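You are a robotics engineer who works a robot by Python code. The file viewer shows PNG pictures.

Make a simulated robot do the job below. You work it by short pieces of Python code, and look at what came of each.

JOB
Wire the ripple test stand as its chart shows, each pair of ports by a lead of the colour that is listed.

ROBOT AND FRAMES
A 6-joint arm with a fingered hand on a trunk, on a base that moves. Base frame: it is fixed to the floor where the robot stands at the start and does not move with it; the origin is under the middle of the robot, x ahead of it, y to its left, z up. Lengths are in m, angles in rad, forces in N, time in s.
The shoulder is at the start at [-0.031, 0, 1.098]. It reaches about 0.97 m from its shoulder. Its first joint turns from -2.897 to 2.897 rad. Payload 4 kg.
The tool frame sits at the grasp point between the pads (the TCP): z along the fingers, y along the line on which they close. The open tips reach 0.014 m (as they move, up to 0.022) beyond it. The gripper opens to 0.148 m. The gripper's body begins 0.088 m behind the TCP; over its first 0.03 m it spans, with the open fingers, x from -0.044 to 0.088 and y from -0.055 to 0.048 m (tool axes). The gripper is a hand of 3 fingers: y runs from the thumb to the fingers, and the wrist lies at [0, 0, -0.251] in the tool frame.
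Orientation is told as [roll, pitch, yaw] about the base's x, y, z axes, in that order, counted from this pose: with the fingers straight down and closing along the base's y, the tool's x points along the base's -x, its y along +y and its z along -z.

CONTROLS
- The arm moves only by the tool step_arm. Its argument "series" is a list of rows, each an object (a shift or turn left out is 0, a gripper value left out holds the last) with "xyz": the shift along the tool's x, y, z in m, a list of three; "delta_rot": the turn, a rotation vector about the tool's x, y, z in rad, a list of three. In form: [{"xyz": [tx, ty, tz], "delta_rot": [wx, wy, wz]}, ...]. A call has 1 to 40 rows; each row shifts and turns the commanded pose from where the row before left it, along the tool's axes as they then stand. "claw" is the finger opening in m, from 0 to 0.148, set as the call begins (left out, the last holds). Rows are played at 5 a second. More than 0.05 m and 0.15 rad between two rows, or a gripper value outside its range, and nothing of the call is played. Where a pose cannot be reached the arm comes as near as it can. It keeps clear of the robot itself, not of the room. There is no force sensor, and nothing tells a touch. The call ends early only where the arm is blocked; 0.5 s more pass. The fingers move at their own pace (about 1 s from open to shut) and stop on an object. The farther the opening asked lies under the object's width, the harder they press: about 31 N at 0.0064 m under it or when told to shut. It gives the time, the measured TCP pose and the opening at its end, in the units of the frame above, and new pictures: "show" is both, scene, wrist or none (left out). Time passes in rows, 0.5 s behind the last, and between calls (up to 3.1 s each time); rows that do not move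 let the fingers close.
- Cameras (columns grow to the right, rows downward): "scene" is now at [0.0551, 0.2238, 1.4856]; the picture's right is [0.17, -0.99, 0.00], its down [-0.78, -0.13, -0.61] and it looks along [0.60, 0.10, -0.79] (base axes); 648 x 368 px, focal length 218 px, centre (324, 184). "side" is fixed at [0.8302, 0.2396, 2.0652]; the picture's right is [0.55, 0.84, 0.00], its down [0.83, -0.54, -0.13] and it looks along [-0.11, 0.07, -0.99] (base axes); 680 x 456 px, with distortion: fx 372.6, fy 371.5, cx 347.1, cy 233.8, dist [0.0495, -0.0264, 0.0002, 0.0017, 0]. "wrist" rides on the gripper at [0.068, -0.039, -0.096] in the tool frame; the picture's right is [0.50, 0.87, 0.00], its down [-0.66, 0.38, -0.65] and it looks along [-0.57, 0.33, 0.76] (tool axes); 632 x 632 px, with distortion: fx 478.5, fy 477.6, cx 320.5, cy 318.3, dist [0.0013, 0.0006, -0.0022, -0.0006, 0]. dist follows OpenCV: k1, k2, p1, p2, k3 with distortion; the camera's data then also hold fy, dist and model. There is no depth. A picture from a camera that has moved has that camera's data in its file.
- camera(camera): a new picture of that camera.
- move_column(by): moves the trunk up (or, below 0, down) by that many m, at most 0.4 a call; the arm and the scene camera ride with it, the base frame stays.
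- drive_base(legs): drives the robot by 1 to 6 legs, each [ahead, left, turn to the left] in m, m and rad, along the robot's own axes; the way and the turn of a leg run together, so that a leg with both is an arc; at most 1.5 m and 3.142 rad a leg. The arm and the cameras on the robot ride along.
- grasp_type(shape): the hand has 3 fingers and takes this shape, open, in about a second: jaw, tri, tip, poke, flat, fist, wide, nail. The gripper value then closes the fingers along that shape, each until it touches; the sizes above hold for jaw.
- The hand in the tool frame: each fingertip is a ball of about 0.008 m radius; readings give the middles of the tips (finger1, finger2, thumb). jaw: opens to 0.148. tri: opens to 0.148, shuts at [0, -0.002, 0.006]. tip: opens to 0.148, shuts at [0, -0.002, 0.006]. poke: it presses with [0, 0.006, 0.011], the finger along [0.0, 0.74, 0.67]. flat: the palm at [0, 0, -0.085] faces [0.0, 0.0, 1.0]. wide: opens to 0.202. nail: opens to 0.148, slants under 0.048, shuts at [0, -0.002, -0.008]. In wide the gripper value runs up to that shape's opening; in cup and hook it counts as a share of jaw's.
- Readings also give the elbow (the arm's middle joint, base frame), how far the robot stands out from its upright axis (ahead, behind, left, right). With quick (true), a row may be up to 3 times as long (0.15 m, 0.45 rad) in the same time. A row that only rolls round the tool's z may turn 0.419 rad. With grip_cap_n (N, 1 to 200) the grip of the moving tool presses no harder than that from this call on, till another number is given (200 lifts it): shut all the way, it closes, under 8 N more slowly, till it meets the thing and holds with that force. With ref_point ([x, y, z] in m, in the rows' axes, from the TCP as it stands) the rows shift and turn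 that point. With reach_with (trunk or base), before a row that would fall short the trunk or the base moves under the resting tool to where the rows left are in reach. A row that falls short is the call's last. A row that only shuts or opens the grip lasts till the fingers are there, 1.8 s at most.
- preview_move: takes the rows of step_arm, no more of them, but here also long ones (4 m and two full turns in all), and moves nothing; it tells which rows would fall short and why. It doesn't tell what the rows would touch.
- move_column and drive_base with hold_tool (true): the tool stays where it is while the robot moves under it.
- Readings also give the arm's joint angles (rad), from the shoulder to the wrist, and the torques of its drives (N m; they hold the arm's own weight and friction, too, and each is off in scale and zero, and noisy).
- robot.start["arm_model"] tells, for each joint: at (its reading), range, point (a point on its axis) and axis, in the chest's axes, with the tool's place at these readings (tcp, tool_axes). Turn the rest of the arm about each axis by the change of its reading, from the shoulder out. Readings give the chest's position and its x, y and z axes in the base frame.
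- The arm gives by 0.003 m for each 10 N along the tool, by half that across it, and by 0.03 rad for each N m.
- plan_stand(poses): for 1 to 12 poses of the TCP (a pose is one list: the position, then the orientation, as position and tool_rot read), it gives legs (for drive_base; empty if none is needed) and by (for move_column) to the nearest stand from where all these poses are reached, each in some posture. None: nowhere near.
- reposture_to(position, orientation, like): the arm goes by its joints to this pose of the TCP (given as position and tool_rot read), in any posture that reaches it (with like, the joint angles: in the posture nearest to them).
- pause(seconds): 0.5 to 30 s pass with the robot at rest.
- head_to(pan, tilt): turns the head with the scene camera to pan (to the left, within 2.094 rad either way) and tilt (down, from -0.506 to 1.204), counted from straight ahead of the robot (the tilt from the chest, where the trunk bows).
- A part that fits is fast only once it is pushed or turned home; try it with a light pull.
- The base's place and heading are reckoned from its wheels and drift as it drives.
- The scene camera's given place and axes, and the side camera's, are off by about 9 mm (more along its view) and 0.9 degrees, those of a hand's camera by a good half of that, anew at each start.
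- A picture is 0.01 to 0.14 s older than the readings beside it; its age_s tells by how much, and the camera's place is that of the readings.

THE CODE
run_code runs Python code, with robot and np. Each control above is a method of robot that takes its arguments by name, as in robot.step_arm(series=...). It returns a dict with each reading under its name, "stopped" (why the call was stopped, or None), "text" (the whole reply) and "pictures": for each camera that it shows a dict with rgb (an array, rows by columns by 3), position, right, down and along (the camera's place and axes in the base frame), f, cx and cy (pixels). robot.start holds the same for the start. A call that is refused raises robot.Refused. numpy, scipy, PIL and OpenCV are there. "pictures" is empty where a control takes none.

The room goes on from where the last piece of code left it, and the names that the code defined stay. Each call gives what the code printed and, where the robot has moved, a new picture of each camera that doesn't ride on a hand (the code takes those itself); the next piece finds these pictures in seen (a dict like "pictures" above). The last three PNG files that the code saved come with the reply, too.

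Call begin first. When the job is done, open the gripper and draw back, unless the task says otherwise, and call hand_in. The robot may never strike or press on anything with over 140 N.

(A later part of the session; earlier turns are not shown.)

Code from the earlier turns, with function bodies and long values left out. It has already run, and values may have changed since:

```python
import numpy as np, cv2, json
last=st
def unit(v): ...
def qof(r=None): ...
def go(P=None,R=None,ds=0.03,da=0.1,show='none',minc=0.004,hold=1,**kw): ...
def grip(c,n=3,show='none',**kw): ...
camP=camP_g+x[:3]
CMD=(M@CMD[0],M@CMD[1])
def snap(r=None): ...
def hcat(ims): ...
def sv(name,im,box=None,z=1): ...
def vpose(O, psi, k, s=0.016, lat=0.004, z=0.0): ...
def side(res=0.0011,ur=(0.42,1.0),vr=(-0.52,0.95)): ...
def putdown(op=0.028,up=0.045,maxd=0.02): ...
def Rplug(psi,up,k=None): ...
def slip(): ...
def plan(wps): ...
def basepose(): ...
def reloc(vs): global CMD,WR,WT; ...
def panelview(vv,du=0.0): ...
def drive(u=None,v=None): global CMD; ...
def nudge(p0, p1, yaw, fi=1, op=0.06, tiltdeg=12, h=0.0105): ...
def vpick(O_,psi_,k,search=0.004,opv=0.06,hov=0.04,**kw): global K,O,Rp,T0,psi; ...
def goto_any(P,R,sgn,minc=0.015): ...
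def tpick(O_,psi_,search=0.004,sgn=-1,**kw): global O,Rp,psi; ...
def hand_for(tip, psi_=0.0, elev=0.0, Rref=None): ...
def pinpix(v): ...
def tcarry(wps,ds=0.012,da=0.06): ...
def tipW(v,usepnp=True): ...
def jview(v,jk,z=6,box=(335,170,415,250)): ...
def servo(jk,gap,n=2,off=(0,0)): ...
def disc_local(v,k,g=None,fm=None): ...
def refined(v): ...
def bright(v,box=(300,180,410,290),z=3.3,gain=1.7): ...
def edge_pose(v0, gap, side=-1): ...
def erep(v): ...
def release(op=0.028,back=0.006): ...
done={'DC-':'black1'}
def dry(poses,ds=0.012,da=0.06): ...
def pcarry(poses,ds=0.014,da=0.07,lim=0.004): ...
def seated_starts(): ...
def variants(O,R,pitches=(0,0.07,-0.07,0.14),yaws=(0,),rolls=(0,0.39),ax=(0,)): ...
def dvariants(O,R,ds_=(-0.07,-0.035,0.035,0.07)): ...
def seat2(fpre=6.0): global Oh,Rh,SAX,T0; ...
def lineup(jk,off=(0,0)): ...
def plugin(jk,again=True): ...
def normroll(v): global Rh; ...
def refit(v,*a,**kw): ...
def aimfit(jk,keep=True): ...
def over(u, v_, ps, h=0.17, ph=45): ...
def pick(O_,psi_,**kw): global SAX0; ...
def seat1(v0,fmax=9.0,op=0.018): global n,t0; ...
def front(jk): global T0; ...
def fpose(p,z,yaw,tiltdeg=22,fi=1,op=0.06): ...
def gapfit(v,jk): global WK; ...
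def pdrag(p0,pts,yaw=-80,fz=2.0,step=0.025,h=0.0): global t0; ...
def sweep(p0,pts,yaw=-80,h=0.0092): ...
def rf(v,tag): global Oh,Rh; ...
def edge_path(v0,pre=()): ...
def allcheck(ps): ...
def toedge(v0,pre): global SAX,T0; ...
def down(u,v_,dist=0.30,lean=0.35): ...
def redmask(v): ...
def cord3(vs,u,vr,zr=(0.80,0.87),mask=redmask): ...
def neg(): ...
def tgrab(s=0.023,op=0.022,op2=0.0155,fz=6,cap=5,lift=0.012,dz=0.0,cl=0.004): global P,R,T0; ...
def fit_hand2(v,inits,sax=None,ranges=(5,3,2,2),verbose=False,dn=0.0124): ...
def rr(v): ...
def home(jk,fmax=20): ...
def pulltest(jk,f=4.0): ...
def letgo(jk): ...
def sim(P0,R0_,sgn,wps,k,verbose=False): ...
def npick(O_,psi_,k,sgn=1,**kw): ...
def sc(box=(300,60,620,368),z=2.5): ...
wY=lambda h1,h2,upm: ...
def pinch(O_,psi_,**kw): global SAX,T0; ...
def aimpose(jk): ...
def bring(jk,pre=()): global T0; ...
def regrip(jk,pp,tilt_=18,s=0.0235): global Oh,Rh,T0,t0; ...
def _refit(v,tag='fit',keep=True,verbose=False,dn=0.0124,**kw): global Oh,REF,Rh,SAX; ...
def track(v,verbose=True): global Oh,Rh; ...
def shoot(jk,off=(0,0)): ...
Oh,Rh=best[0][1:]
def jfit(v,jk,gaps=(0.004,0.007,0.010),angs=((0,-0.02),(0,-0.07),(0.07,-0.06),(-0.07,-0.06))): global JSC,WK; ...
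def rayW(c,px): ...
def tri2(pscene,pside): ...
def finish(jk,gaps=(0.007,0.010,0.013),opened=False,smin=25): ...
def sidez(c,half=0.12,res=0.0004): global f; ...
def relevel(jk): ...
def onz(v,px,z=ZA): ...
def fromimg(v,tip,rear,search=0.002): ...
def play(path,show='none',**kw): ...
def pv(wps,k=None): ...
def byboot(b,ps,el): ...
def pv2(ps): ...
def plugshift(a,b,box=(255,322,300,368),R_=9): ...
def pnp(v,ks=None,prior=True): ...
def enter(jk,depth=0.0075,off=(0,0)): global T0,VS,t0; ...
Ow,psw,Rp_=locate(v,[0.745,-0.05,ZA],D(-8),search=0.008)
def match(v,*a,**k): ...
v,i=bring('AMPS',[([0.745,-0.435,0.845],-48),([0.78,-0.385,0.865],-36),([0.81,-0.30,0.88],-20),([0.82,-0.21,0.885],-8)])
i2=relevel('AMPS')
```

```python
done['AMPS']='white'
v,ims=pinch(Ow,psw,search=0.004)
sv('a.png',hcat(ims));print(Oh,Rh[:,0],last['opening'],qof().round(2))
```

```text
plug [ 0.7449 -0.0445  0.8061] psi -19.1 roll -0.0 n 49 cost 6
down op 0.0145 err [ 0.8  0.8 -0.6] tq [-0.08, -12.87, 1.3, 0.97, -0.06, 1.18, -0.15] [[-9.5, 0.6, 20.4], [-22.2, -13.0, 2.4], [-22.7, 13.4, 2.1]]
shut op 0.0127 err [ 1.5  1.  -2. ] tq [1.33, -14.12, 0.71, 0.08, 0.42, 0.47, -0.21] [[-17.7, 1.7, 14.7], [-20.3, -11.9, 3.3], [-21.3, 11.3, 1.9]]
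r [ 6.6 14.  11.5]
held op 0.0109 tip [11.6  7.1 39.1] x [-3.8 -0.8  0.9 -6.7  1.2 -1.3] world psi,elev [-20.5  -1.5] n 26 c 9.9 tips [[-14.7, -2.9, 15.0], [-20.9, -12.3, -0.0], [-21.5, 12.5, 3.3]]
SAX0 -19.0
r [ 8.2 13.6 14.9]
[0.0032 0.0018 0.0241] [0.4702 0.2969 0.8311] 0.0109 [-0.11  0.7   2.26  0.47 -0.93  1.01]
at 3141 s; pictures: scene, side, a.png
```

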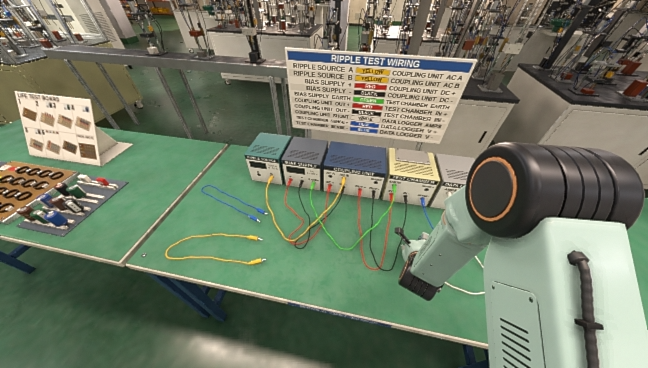

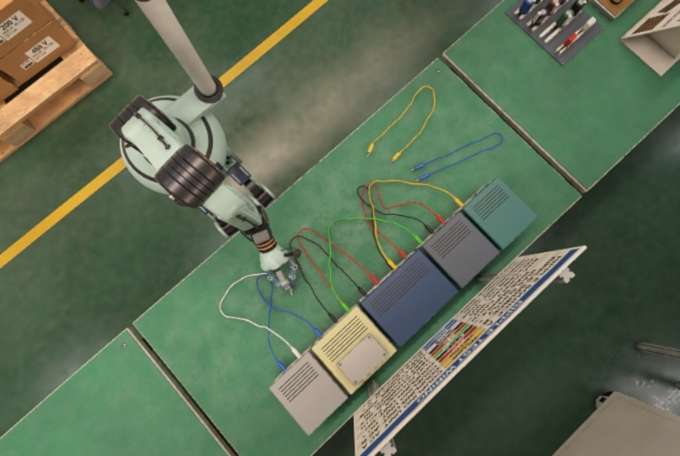

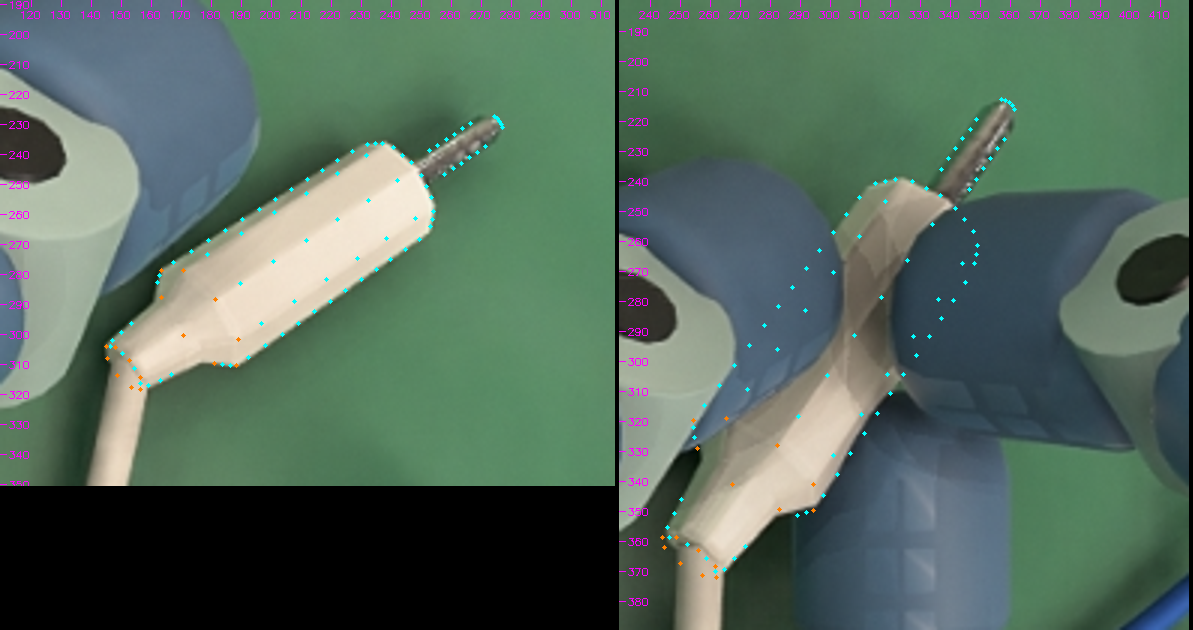

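```python
v,i=bring('SH',[([0.765,-0.05,0.865],-8),([0.775,-0.01,0.91],8),([0.785,0.06,0.925],14),([0.795,0.12,0.915],8)])
i2=relevel('SH');sv('a.png',hcat([i,i2]));sv('b.png',side())
```

```text
{'ok': True, 'margin': 0.223, 'dq': 0.095, 'q': array([-0.32,  0.57,  2.12,  0.42, -0.72,  0.85]), 'sing': 0.69, 'table': 0.0193, 'box': 0.1243, 'chart': 0.3143}
[ 0.725 -0.045  0.875] r [ 8.2 13.6 14.9] 0.0109
[ 0.735 -0.016  0.92 ] r [ 8.2 13.6 14.9] 0.0109
[0.746 0.05  0.935] r [ 8.2 14.7 12.9] 0.011
[0.755 0.114 0.925] r [ 8.2 14.7 12.9] 0.011
[0.777 0.126 0.897] r [ 8.2 14.7 12.9] 0.011
fit score 24.9 alt [] tip [11.7  6.6 40.8] tilt 34.5 world [2.7 0.4] tips [[-15.8, -0.9, 16.8], [-22.4, -11.9, 1.9], [-21.0, 12.0, 3.6]]
fit score 25.6 alt [] tip [12.6  6.2 39.5] tilt 34.9 world [0.5 0.4] tips [[-15.0, -2.0, 15.7], [-21.8, -12.4, 0.5], [-21.7, 12.0, 3.6]]
at 3149 s; pictures: scene, side, a.png, b.png
```

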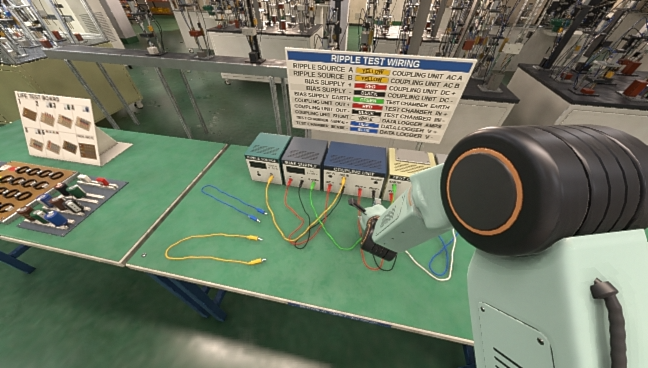

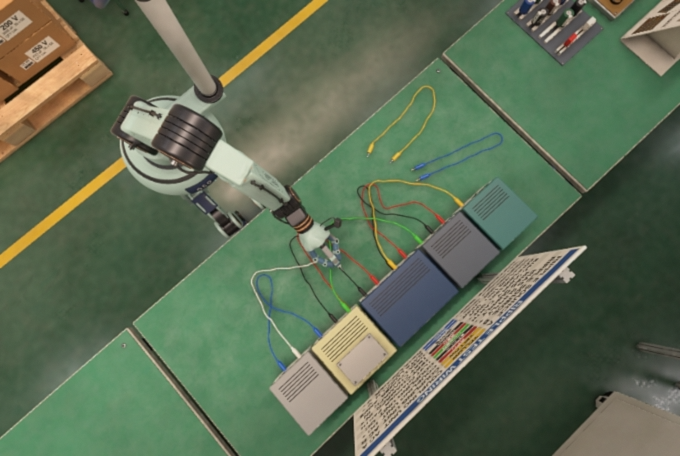

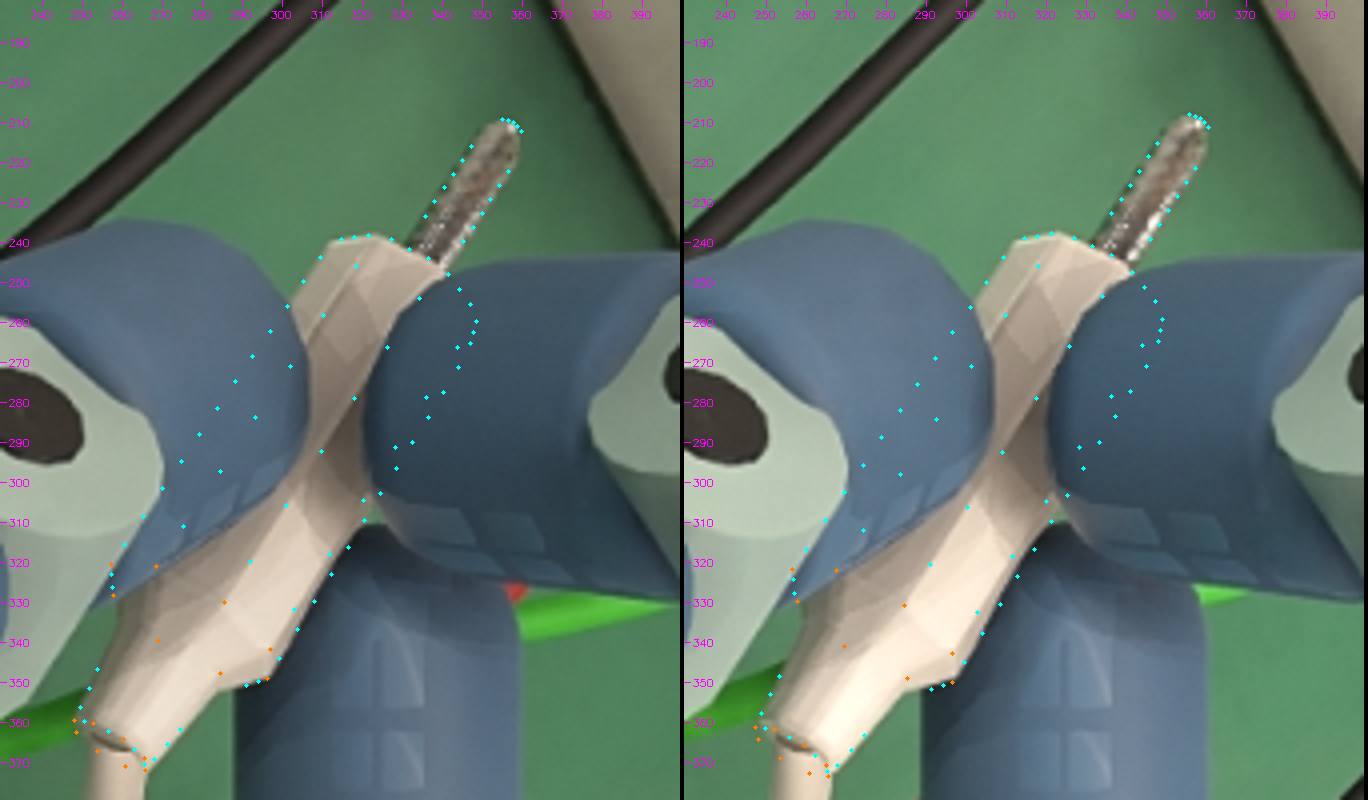

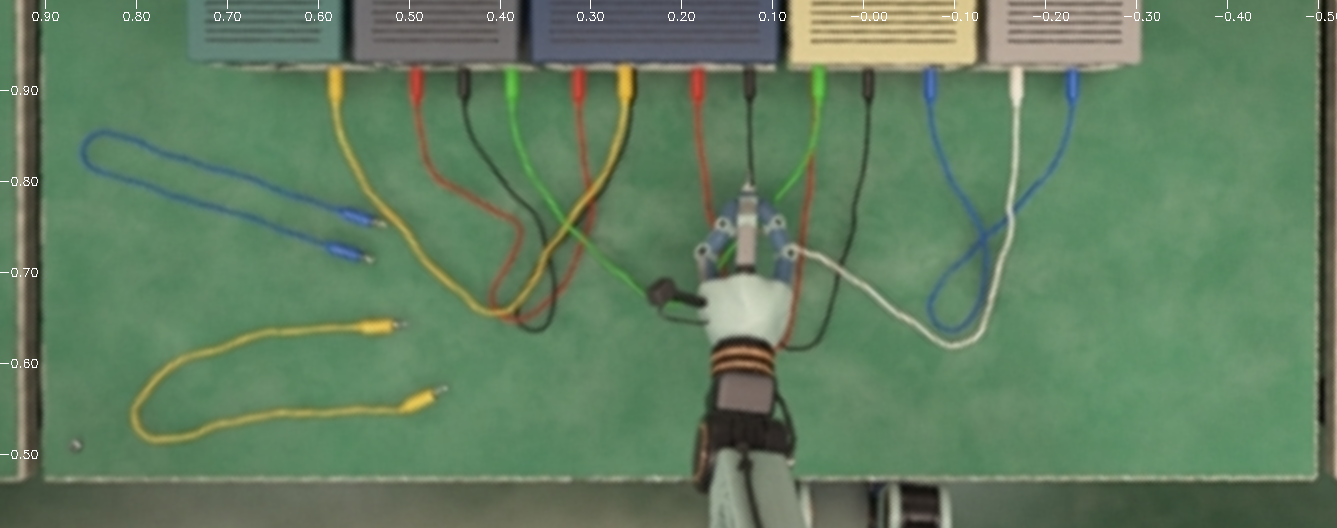

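```python
FT=[]
for k in range(4):
    v=snap(play([(CMD[0]+[0.002*(-1)**k,0,0],CMD[1])]*2,show='wrist'));i=refit(v,pitches=(0,0.04,-0.04),rolls=(0,),dn=0.0128);FT.append((Oh.copy(),Rh.copy()));print((v['tips']*1e3).round(1).tolist())
```

```text
fit score 24.9 alt [] tip [12.5  6.2 39.7] tilt 34.8 world [0.5 0.3] tips [[-15.1, -1.9, 15.9], [-21.9, -12.4, 0.6], [-21.7, 12.1, 3.7]]
[[6.7, 4.7, 3.4], [-12.6, 7.5, 6.3], [0.0, -13.7, 5.2]]
fit score 25.1 alt [] tip [12.5  6.2 39.6] tilt 34.9 world [0.6 0.4] tips [[-15.1, -1.9, 15.8], [-21.9, -12.4, 0.6], [-21.7, 12.1, 3.7]]
[[6.7, 4.7, 3.4], [-12.6, 7.5, 6.3], [0.0, -13.7, 5.2]]
fit score 25.3 alt [] tip [12.5  6.2 39.6] tilt 34.9 world [0.5 0.3] tips [[-15.1, -2.0, 15.8], [-21.8, -12.4, 0.6], [-21.7, 12.1, 3.7]]
[[6.7, 4.7, 3.4], [-12.6, 7.5, 6.3], [0.0, -13.7, 5.2]]
fit score 25.0 alt [] tip [12.4  6.2 39.8] tilt 34.8 world [0.4 0.3] tips [[-15.2, -1.9, 15.9], [-21.9, -12.4, 0.6], [-21.8, 12.1, 3.8]]
[[6.7, 4.7, 3.4], [-12.6, 7.5, 6.3], [0.0, -13.7, 5.2]]
at 3151 s; pictures: scene, side
```

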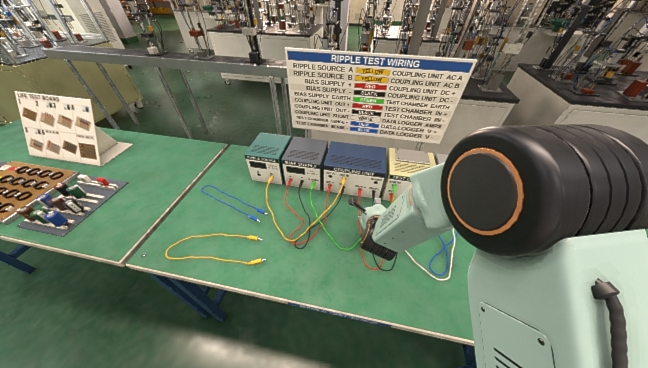

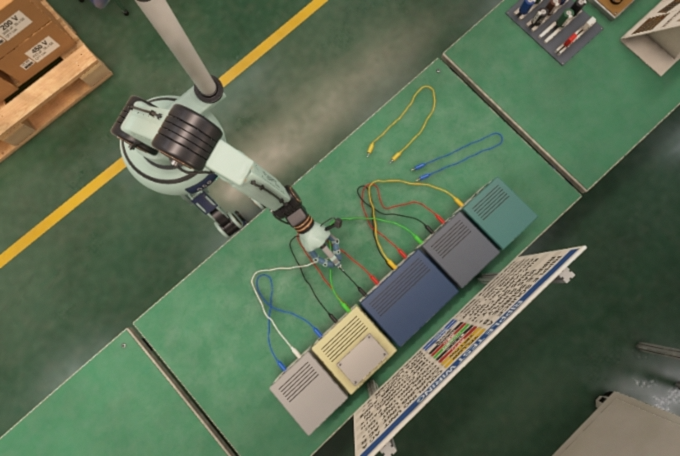

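```python
tip=Oh+Rh[:,0]*0.018;ry=unit(tip-camP);Oh=Oh+ry*0.0007;REF=(Oh.copy(),Rh.copy());print(((Oh+Rh[:,0]*0.018)*1e3).round(1))
ok=shoot('SH',off=(0,0.1))
```

```text
[12.2  6.5 40.4]
track [-0.6 -0.4  0.5]
[[-9.1, -0.2, -1.0, 0.6, 0.0, 0.0], [-8.8, 0.4, 0.4, -0.5, 0.0, 0.0], [-6.8, 0.4, 0.3, 0.2, 0.0, 0.0], [-4.8, -0.1, 1.8, -1.0, 0.0, 0.0], [-2.0, -1.1, 0.0, -0.3, 0.0, 0.0], [-2.6, 0.2, -0.9, 0.1, 0.0, 0.0], [-2.7, 0.2, 0.4, -0.5, 0.0, 0.0], [-1.6, -0.6, 1.4, 1.3, 0.0, 0.0], [-1.6, 0.1, -0.1, 0.5, 0.0, 0.0], [-0.5, 0.2, -0.3, 0.7, 0.0, 0.0], [0.8, 0.8, -0.7, -1.7, 0.0, -0.0], [0.9, 0.6, -0.4, -1.0, 0.0, -0.0], [2.1, -0.2, -0.3, 0.8, 0.0, 0.0], [3.6, -0.4, 0.1, 0.6, 0.0, -0.1], [4.8, -0.6, -1.6, -0.8, 0.0, 0.4], [5.6, 0.1, -1.1, 1.8, 0.0, 0.6], [6.8, -0.5, -1.2, 3.0, 0.9, 0.8], [7.5, 0.1, -0.0, 2.9, 1.6, 1.3]]
entered True
at 3162 s; pictures: scene, side, b.png, c.png
```

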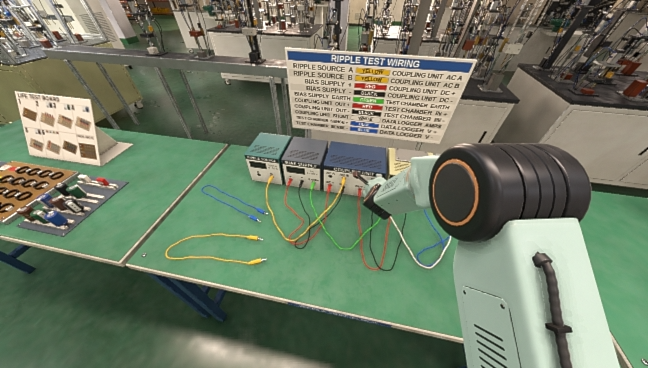

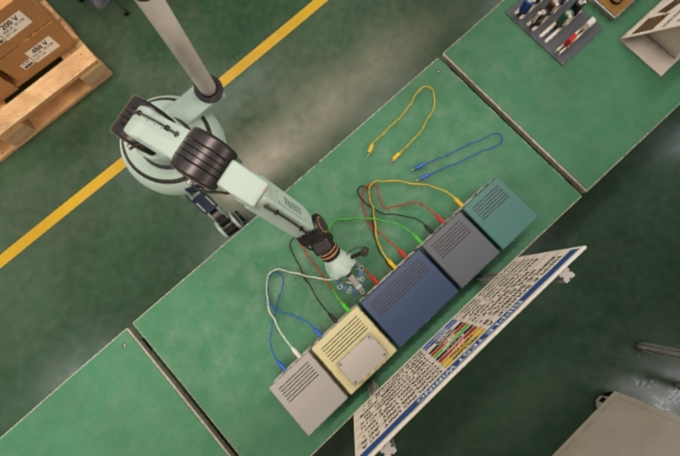

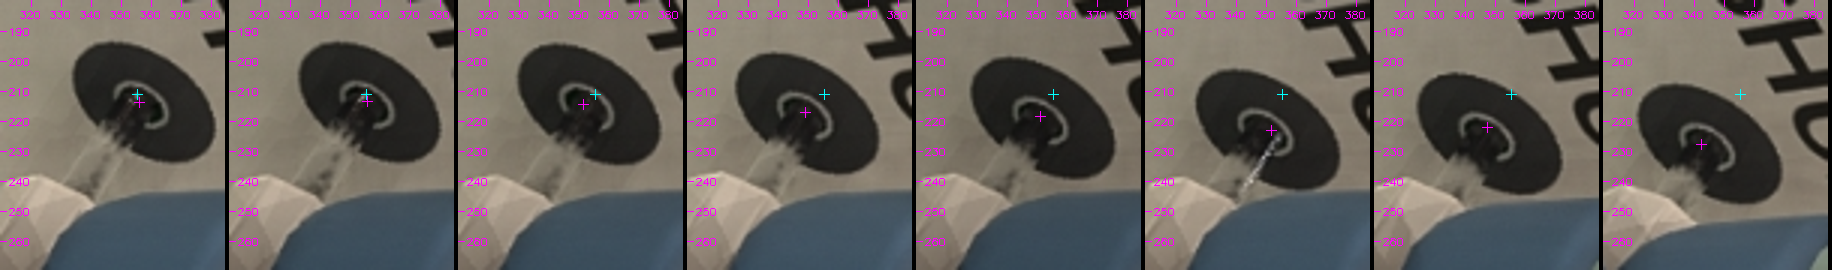

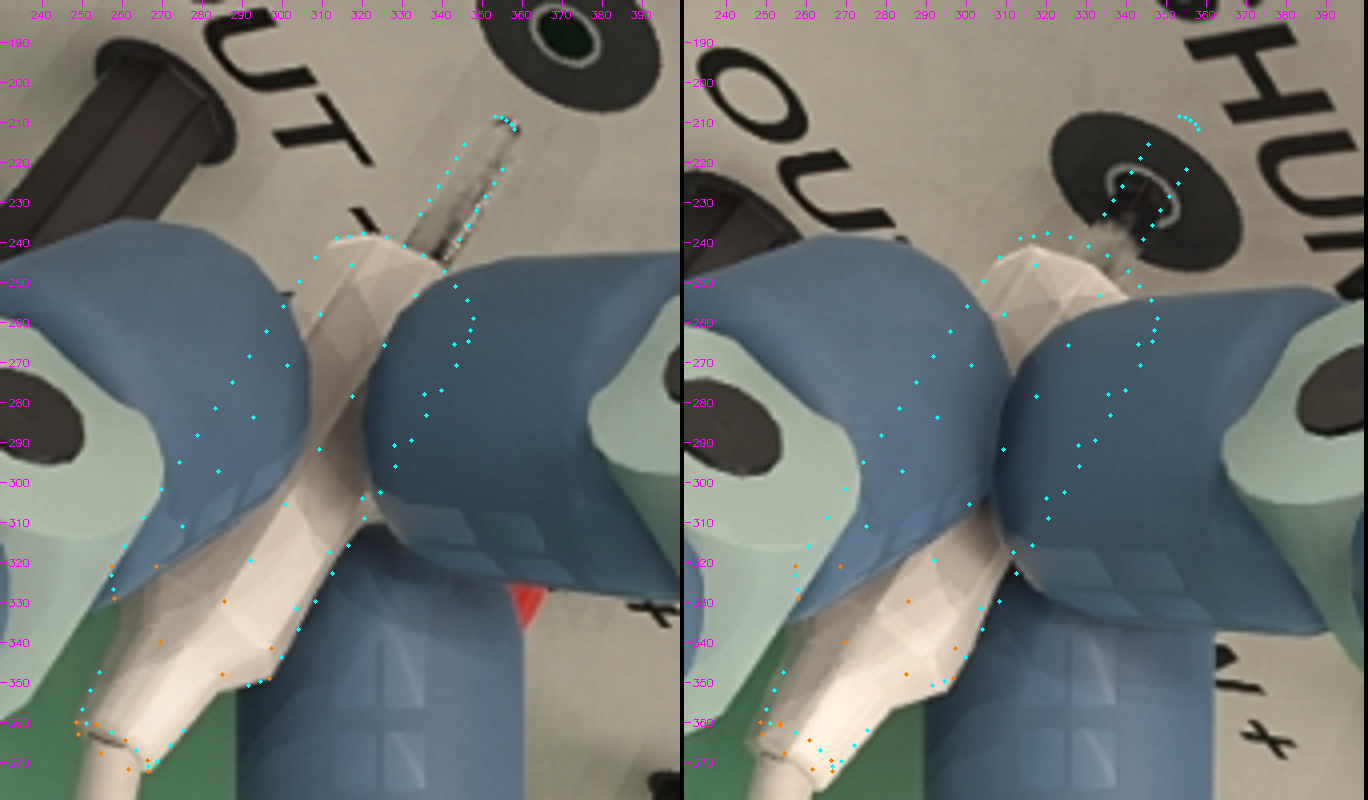

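```python
x=finish('SH')
```

```text
SH gap mm 11.9 lat [ 0.  -0.1] yaw,pitch [-1.2 -2.2] score 34.2
regrip err [0.  0.8 0.1] r [12.1 13.5 11.1] F [1.4 0.1 0.1]
[(6.5, 2.5, 0.5), (8.5, 3.9, 0.8), (9.8, 3.2, 0.8), (12.9, 5.0, 1.5), (13.0, 3.9, 1.1), (13.0, 8.0, 2.5), (15.1, 9.2, 2.4), (16.2, 12.5, 2.1), (19.9, 14.1, 2.6), (20.1, 16.1, 2.5), (20.5, 19.4, 1.9), (20.8, 20.3, 1.9)] lat [2.2 1. ] [-20.3   1.3   1.9] slip 1.9
pull [ 4.   1.2 -1.7] depth 19.3
re-press [-4.5  0.8 -0.9]
SH gap mm 0.7 lat [0.3 0.3] yaw,pitch [-0.2  1.1] score 44.5
at 3186 s; pictures: scene, side, a.png
```

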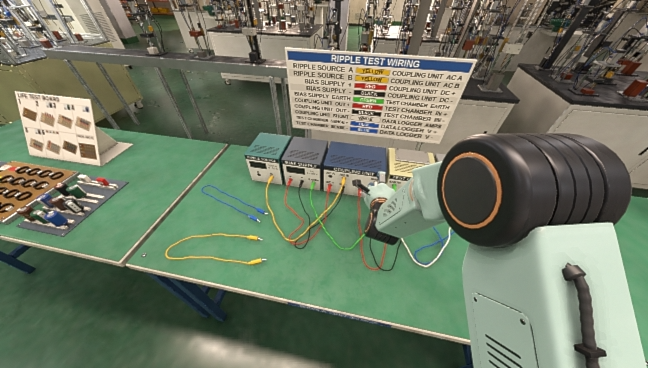

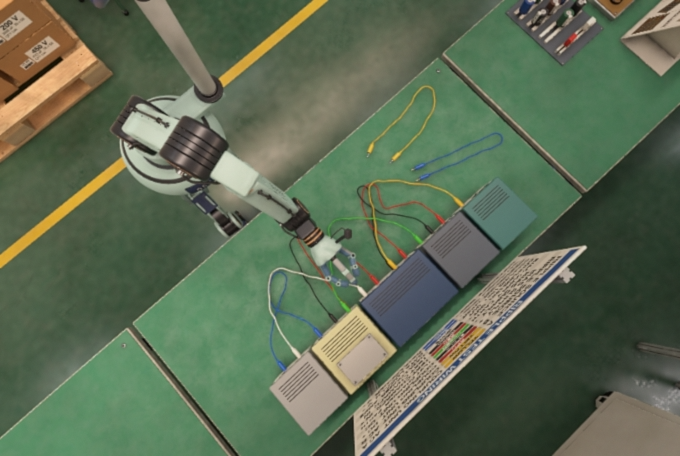

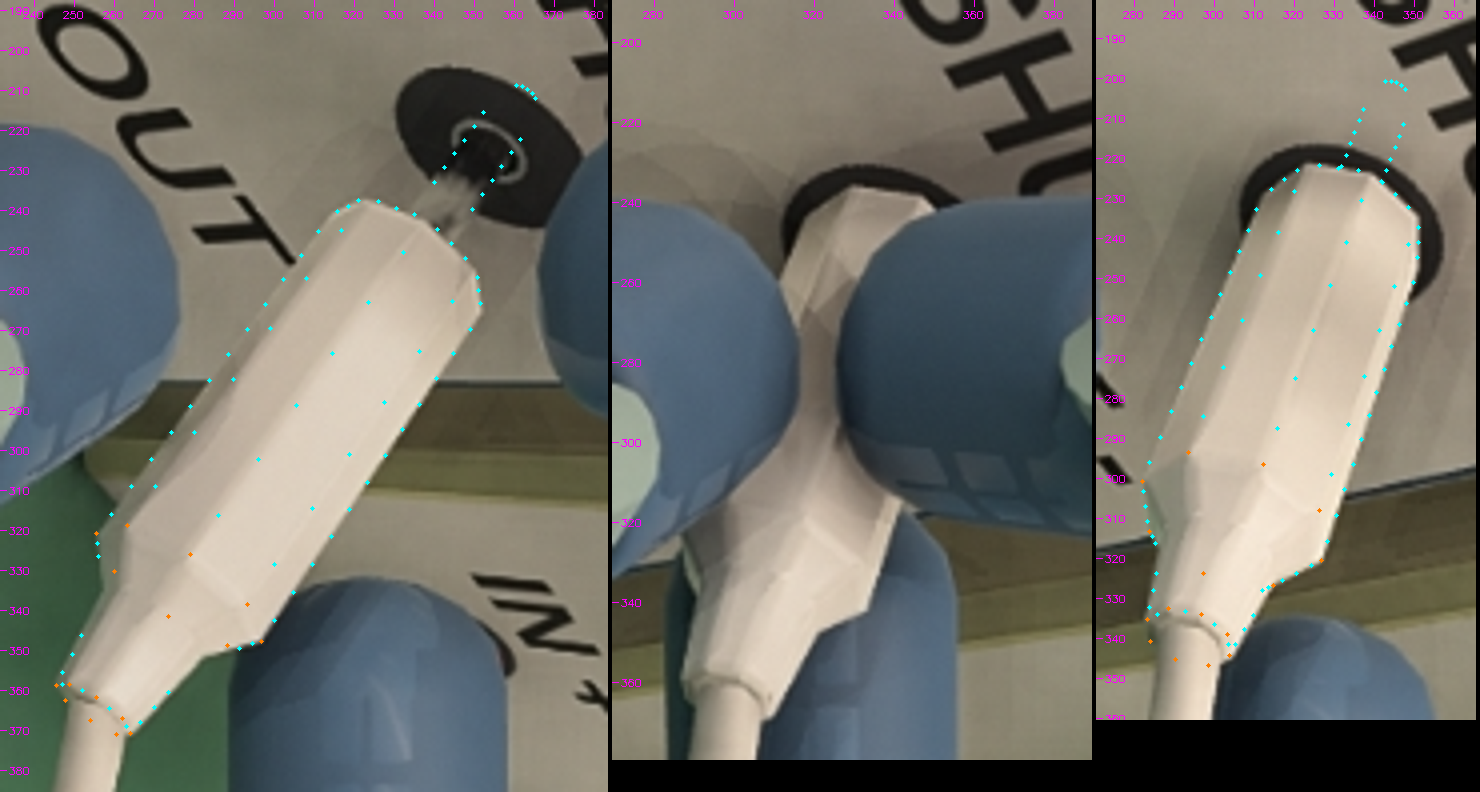

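```python
done['SH']='white'
go(CMD[0]+[-0.04,0,0.05]);grip(0.14,n=3,grip_cap_n=200)
v=down(0.70,basepose()[1],0.34);sv('b.png',v['rgb'])
drive(0.21,0.52);HEAD=np.array([basepose()[0]+0.06,basepose()[1]+0.23,1.50])
reloc([panelview(0.60),panelview(0.46),panelview(0.33)])
v=down(0.73,0.55,0.3);sv('a.png',v['rgb']);sv('c.png',side())
```

```text
base [ 0.21   0.508 -0.01 ]
reloc [['A'], ['A', 'ACA'], ['ACA']] [-0.5 -6.8  0.7 -7. ] rms 0.5 base [ 0.209  0.506 -0.017]
at 3208 s; pictures: scene, side, b.png, a.png, c.png
```

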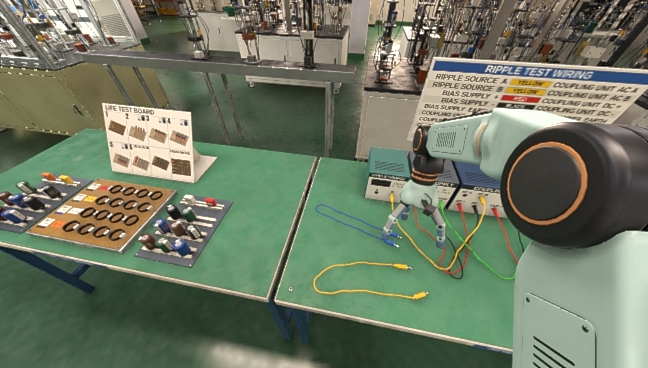

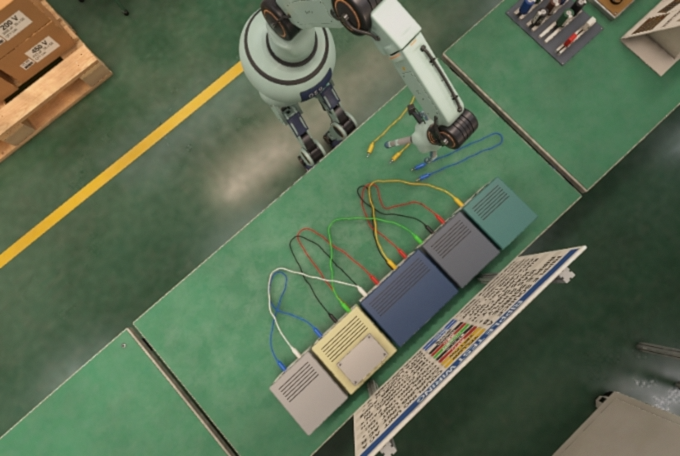

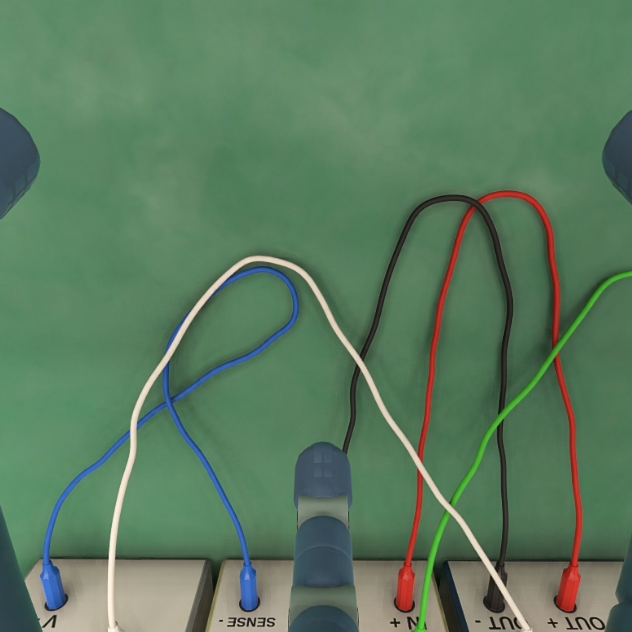

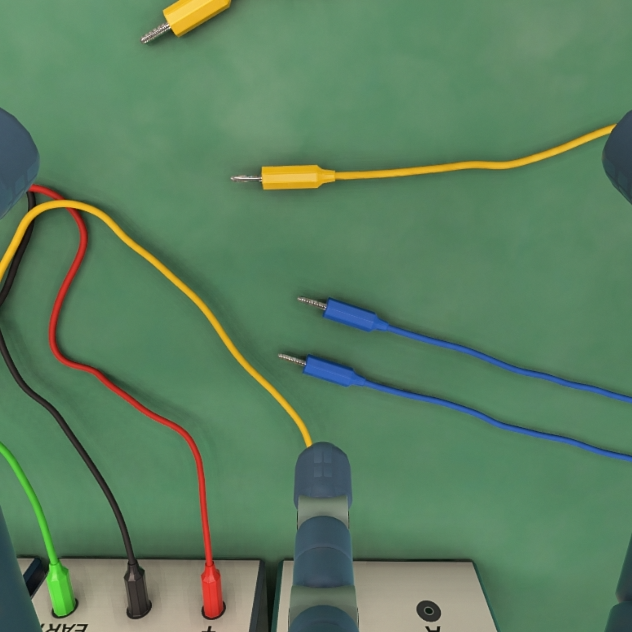

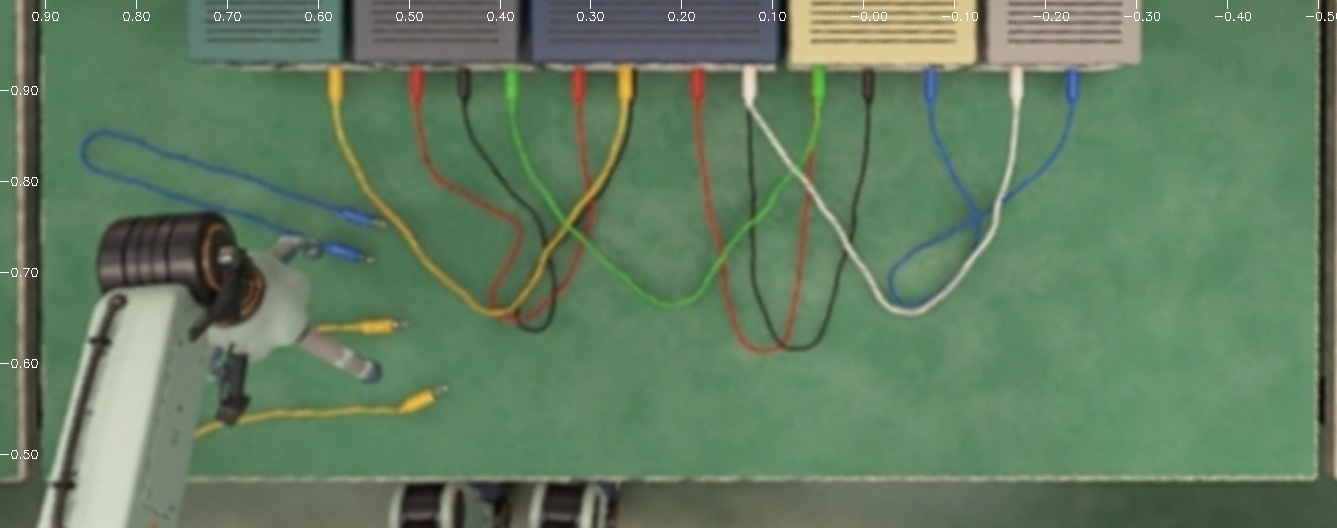

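```python
Ob1,psb1,_=fromimg(v,(298,299),(387,327));Ob2,psb2,_=fromimg(v,(279,355),(366,383))
import linecache
ks=[k for k in linecache.cache if k.startswith('<') or 'piece' in k or 'code' in k][-400:]
print(len(ks),ks[-3:])
hits=[k for k in ks if len(linecache.cache[k])>2 and any(('carry(' in l or 'npick(' in l) and 'def ' not in l for l in linecache.cache[k][2])]
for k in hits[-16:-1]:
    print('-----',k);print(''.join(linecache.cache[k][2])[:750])
```

```text
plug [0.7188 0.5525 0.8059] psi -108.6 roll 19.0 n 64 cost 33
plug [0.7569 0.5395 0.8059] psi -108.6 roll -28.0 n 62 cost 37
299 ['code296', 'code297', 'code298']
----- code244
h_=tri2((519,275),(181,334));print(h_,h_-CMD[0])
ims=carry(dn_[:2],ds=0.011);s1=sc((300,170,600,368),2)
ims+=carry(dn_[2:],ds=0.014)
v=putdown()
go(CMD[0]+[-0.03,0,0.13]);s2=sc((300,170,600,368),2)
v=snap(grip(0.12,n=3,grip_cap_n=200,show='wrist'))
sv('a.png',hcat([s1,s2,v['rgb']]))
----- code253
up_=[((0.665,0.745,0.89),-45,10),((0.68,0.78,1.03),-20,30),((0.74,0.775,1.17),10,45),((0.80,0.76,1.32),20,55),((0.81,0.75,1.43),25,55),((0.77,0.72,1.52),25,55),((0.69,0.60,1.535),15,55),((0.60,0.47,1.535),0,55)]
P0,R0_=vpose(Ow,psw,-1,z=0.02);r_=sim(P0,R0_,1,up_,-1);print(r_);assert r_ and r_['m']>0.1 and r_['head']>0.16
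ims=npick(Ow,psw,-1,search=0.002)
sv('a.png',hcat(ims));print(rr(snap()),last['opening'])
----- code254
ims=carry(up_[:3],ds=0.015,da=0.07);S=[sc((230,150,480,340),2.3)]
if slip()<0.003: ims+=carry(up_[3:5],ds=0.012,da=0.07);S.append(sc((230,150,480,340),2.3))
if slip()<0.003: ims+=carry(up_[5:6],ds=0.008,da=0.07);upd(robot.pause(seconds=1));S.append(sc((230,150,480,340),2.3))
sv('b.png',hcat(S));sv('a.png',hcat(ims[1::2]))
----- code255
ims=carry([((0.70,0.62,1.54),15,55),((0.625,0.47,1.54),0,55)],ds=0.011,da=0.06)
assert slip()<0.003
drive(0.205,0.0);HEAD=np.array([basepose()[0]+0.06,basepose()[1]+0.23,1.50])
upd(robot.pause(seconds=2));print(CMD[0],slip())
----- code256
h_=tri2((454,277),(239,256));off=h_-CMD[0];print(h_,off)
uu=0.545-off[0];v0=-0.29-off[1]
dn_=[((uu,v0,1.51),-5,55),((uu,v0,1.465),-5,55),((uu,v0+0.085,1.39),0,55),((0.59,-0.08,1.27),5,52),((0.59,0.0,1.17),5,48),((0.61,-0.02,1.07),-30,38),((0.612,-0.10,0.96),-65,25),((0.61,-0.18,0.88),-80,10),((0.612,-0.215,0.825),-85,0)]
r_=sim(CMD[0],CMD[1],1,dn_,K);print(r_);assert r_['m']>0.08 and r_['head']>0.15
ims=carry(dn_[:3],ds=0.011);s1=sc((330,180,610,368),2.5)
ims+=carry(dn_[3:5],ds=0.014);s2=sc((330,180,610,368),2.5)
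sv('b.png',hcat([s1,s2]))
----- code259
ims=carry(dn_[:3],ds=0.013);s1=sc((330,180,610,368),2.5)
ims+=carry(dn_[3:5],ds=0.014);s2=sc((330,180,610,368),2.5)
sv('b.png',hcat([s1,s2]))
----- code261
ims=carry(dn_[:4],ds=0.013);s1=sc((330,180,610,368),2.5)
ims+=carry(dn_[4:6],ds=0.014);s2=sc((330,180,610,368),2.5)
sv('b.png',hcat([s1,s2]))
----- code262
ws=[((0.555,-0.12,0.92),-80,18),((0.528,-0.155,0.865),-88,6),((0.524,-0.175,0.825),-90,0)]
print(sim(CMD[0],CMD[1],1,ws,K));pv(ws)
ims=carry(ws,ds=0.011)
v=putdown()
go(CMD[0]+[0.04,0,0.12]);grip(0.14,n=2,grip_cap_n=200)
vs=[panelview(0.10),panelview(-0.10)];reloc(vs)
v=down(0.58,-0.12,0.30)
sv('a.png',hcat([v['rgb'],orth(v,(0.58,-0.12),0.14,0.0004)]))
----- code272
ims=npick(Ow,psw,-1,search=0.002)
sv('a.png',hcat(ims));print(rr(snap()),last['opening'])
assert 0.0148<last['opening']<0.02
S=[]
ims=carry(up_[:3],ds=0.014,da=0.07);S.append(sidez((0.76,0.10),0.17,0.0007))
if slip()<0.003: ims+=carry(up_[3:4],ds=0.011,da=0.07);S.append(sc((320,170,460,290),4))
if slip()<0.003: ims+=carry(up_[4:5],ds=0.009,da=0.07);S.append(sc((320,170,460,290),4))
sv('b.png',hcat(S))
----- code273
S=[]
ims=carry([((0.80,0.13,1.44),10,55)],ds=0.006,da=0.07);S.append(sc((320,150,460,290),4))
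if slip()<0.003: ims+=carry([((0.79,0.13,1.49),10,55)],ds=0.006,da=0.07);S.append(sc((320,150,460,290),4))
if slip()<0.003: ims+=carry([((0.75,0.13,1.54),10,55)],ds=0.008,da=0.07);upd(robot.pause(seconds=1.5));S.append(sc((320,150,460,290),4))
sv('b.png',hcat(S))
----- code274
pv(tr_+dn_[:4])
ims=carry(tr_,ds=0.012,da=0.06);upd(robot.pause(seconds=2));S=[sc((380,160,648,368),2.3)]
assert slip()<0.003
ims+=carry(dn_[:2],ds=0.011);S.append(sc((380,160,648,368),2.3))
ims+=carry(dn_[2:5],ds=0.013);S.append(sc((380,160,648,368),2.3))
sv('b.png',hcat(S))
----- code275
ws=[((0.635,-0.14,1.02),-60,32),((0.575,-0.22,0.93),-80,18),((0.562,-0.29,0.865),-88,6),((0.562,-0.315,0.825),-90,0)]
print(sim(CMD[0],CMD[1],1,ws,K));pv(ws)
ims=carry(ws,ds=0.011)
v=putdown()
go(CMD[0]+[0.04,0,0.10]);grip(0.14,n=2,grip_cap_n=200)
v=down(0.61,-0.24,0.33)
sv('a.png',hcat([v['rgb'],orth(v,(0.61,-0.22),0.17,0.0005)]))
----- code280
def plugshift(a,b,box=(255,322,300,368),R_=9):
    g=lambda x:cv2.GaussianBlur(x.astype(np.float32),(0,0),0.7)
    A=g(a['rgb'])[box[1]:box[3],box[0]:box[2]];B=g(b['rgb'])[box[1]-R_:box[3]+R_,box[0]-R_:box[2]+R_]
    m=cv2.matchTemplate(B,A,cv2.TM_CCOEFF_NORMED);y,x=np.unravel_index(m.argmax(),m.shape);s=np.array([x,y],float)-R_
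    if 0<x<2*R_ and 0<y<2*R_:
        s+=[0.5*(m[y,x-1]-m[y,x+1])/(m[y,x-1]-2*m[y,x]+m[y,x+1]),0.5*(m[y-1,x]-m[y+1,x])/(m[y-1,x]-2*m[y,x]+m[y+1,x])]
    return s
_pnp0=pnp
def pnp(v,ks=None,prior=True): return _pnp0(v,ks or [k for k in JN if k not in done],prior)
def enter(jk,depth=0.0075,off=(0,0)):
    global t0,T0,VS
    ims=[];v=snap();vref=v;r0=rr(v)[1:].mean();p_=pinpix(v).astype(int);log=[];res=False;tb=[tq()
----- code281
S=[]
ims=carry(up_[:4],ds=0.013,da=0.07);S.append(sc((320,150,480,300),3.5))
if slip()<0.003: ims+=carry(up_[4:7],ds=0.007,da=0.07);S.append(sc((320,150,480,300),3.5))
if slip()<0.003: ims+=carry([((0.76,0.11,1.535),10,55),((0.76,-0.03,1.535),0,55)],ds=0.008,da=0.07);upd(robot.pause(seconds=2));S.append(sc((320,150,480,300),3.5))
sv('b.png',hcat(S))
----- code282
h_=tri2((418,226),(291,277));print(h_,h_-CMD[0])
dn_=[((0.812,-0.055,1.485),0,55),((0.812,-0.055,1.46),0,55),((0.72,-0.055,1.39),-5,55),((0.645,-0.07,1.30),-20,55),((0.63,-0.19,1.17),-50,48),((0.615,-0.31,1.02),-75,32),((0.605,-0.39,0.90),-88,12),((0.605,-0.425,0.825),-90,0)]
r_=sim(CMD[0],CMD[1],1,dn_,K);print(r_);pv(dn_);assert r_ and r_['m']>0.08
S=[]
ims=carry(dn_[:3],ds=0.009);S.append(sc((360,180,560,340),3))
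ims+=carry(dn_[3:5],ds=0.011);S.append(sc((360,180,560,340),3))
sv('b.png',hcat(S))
at 3208 s; pictures: none, as the robot has not moved
```

```python
up_=[((0.725,0.60,0.89),-90,10),((0.74,0.68,1.00),-55,28),((0.77,0.75,1.14),-15,45),((0.80,0.76,1.30),15,55),((0.81,0.745,1.42),25,55),((0.77,0.71,1.52),25,55),((0.70,0.60,1.54),15,55),((0.64,0.46,1.54),0,55)]
for k in (-1,0,1,-2):
    P0,R0_=vpose(Ob1,psb1,k,z=0.02);print(k,sim(P0,R0_,1,up_,k))
P0,R0_=vpose(Ob1,psb1,-1,z=0.02);r_=sim(P0,R0_,1,up_,-1);assert r_ and r_['m']>0.1 and r_['head']>0.16
ims=npick(Ob1,psb1,-1,search=0.002)
sv('a.png',hcat(ims));print(rr(snap()),last['opening'])
```

```text
-1 {'m': 0.64, 'sing': 0.52, 'head': 0.18, 'dq': 0.24, 'cl': 0.117}
0 {'m': 0.64, 'sing': 0.52, 'head': 0.18, 'dq': 0.24, 'cl': 0.144}
1 {'m': 0.15, 'sing': 0.52, 'head': 0.18, 'dq': 0.24, 'cl': 0.14}
-2 {'m': 0.45, 'sing': 0.52, 'head': 0.18, 'dq': 0.24, 'cl': 0.086}
plug [0.7179 0.5517 0.8063] psi -108.8 roll 1.0 n 56 cost 12
down op 0.0246 err [-0.2  0.3  3.4] tq [-0.52, -14.16, 0.8, -1.44, 0.05, 0.38, -0.02] [[-15.9, 15.6, 5.6], [1.8, -14.6, 5.1], [-32.3, -14.2, 4.8]]
shut op 0.0148 err [-1.1  1.   4. ] tq [0.42, -14.91, 1.07, -2.77, -0.02, -0.08, -0.16] [[-15.8, 9.9, 8.1], [-7.1, -12.2, 7.2], [-28.6, -13.2, 7.3]]
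up op 0.0135 err [-1.8 -0.7 19.6] tq [-0.21, -20.35, 0.82, -5.71, 0.07, 0.1, -0.12] [[-15.1, 12.1, 22.4], [-6.4, -12.3, 23.3], [-24.6, -11.5, 24.3]]
[17.7  9.9 12.4] 0.0135
at 3229 s; pictures: scene, side, a.png
```

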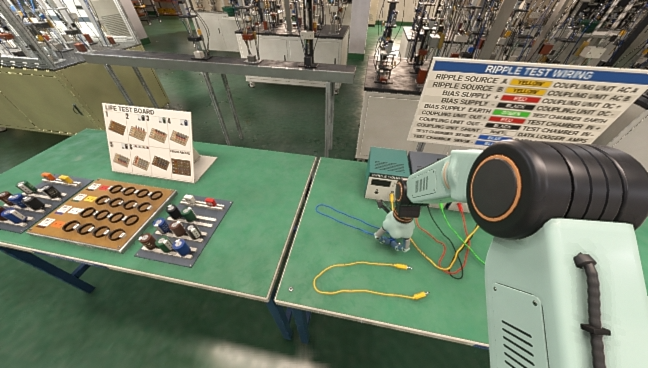

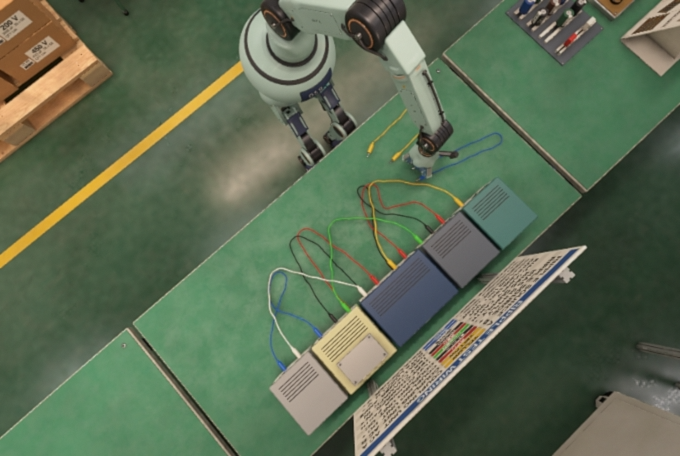

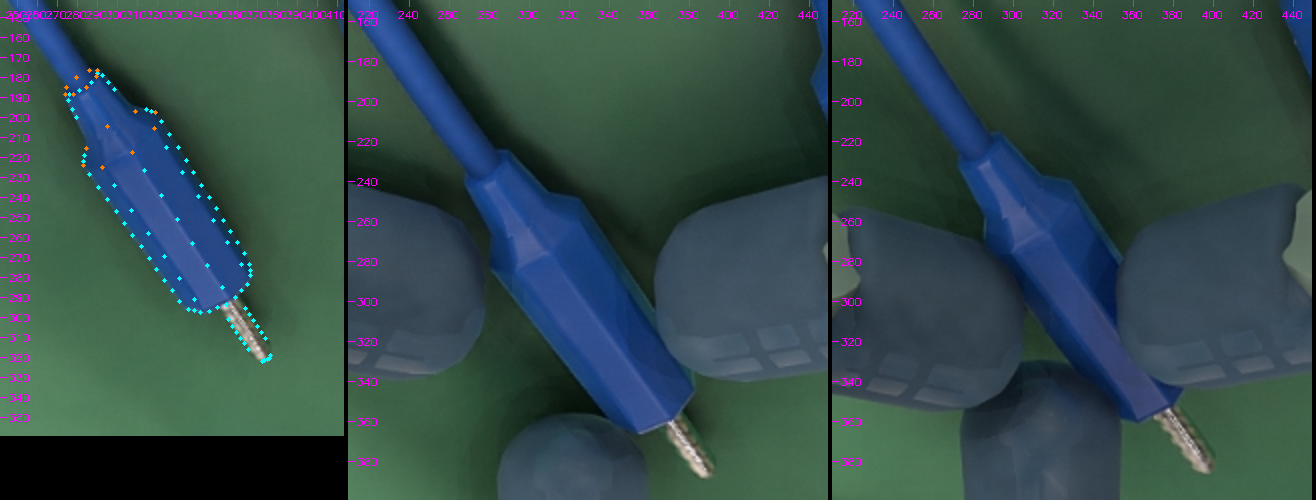

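```python
hits=[k for k in ks if len(linecache.cache[k])>2 and any(('npick(' in l or 'vpick(' in l) and 'def ' not in l for l in linecache.cache[k][2])]
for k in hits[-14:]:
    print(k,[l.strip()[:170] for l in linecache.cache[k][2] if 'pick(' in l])
v=putdown(maxd=0.028)
ims=vpick(Ob1,psb1,-1,search=0.003,opv=0.05,s=0.016,fz=4.5)
sv('a.png',hcat(ims));print(rr(snap()),last['opening'])
```

```text
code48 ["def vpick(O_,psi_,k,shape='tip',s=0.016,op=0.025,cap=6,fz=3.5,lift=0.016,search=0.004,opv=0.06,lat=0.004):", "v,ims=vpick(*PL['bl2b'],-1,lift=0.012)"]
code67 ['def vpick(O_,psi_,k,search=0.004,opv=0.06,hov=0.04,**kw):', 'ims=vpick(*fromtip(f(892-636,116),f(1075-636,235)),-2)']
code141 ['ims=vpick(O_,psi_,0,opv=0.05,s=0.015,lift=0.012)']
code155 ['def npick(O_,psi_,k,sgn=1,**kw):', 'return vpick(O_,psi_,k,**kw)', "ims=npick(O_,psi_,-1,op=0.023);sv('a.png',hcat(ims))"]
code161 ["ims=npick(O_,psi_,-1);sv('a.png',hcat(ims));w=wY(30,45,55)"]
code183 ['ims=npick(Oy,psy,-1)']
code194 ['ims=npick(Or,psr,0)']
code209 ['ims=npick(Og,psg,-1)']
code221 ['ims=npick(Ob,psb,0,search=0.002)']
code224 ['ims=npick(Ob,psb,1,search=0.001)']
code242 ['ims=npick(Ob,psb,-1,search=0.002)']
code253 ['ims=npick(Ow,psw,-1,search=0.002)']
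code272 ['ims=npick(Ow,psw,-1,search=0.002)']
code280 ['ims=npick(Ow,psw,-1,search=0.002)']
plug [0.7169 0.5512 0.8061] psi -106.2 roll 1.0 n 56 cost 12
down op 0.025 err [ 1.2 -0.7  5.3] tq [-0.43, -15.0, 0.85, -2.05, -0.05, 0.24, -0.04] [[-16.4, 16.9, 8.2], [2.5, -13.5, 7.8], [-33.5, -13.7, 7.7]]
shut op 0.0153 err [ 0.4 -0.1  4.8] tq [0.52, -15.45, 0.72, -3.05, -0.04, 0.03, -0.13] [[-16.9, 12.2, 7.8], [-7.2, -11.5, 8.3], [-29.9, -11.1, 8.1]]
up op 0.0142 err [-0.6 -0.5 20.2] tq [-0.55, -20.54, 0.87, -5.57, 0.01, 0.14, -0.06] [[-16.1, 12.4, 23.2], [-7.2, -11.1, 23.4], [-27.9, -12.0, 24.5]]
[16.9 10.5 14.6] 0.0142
at 3248 s; pictures: scene, side, a.png
```

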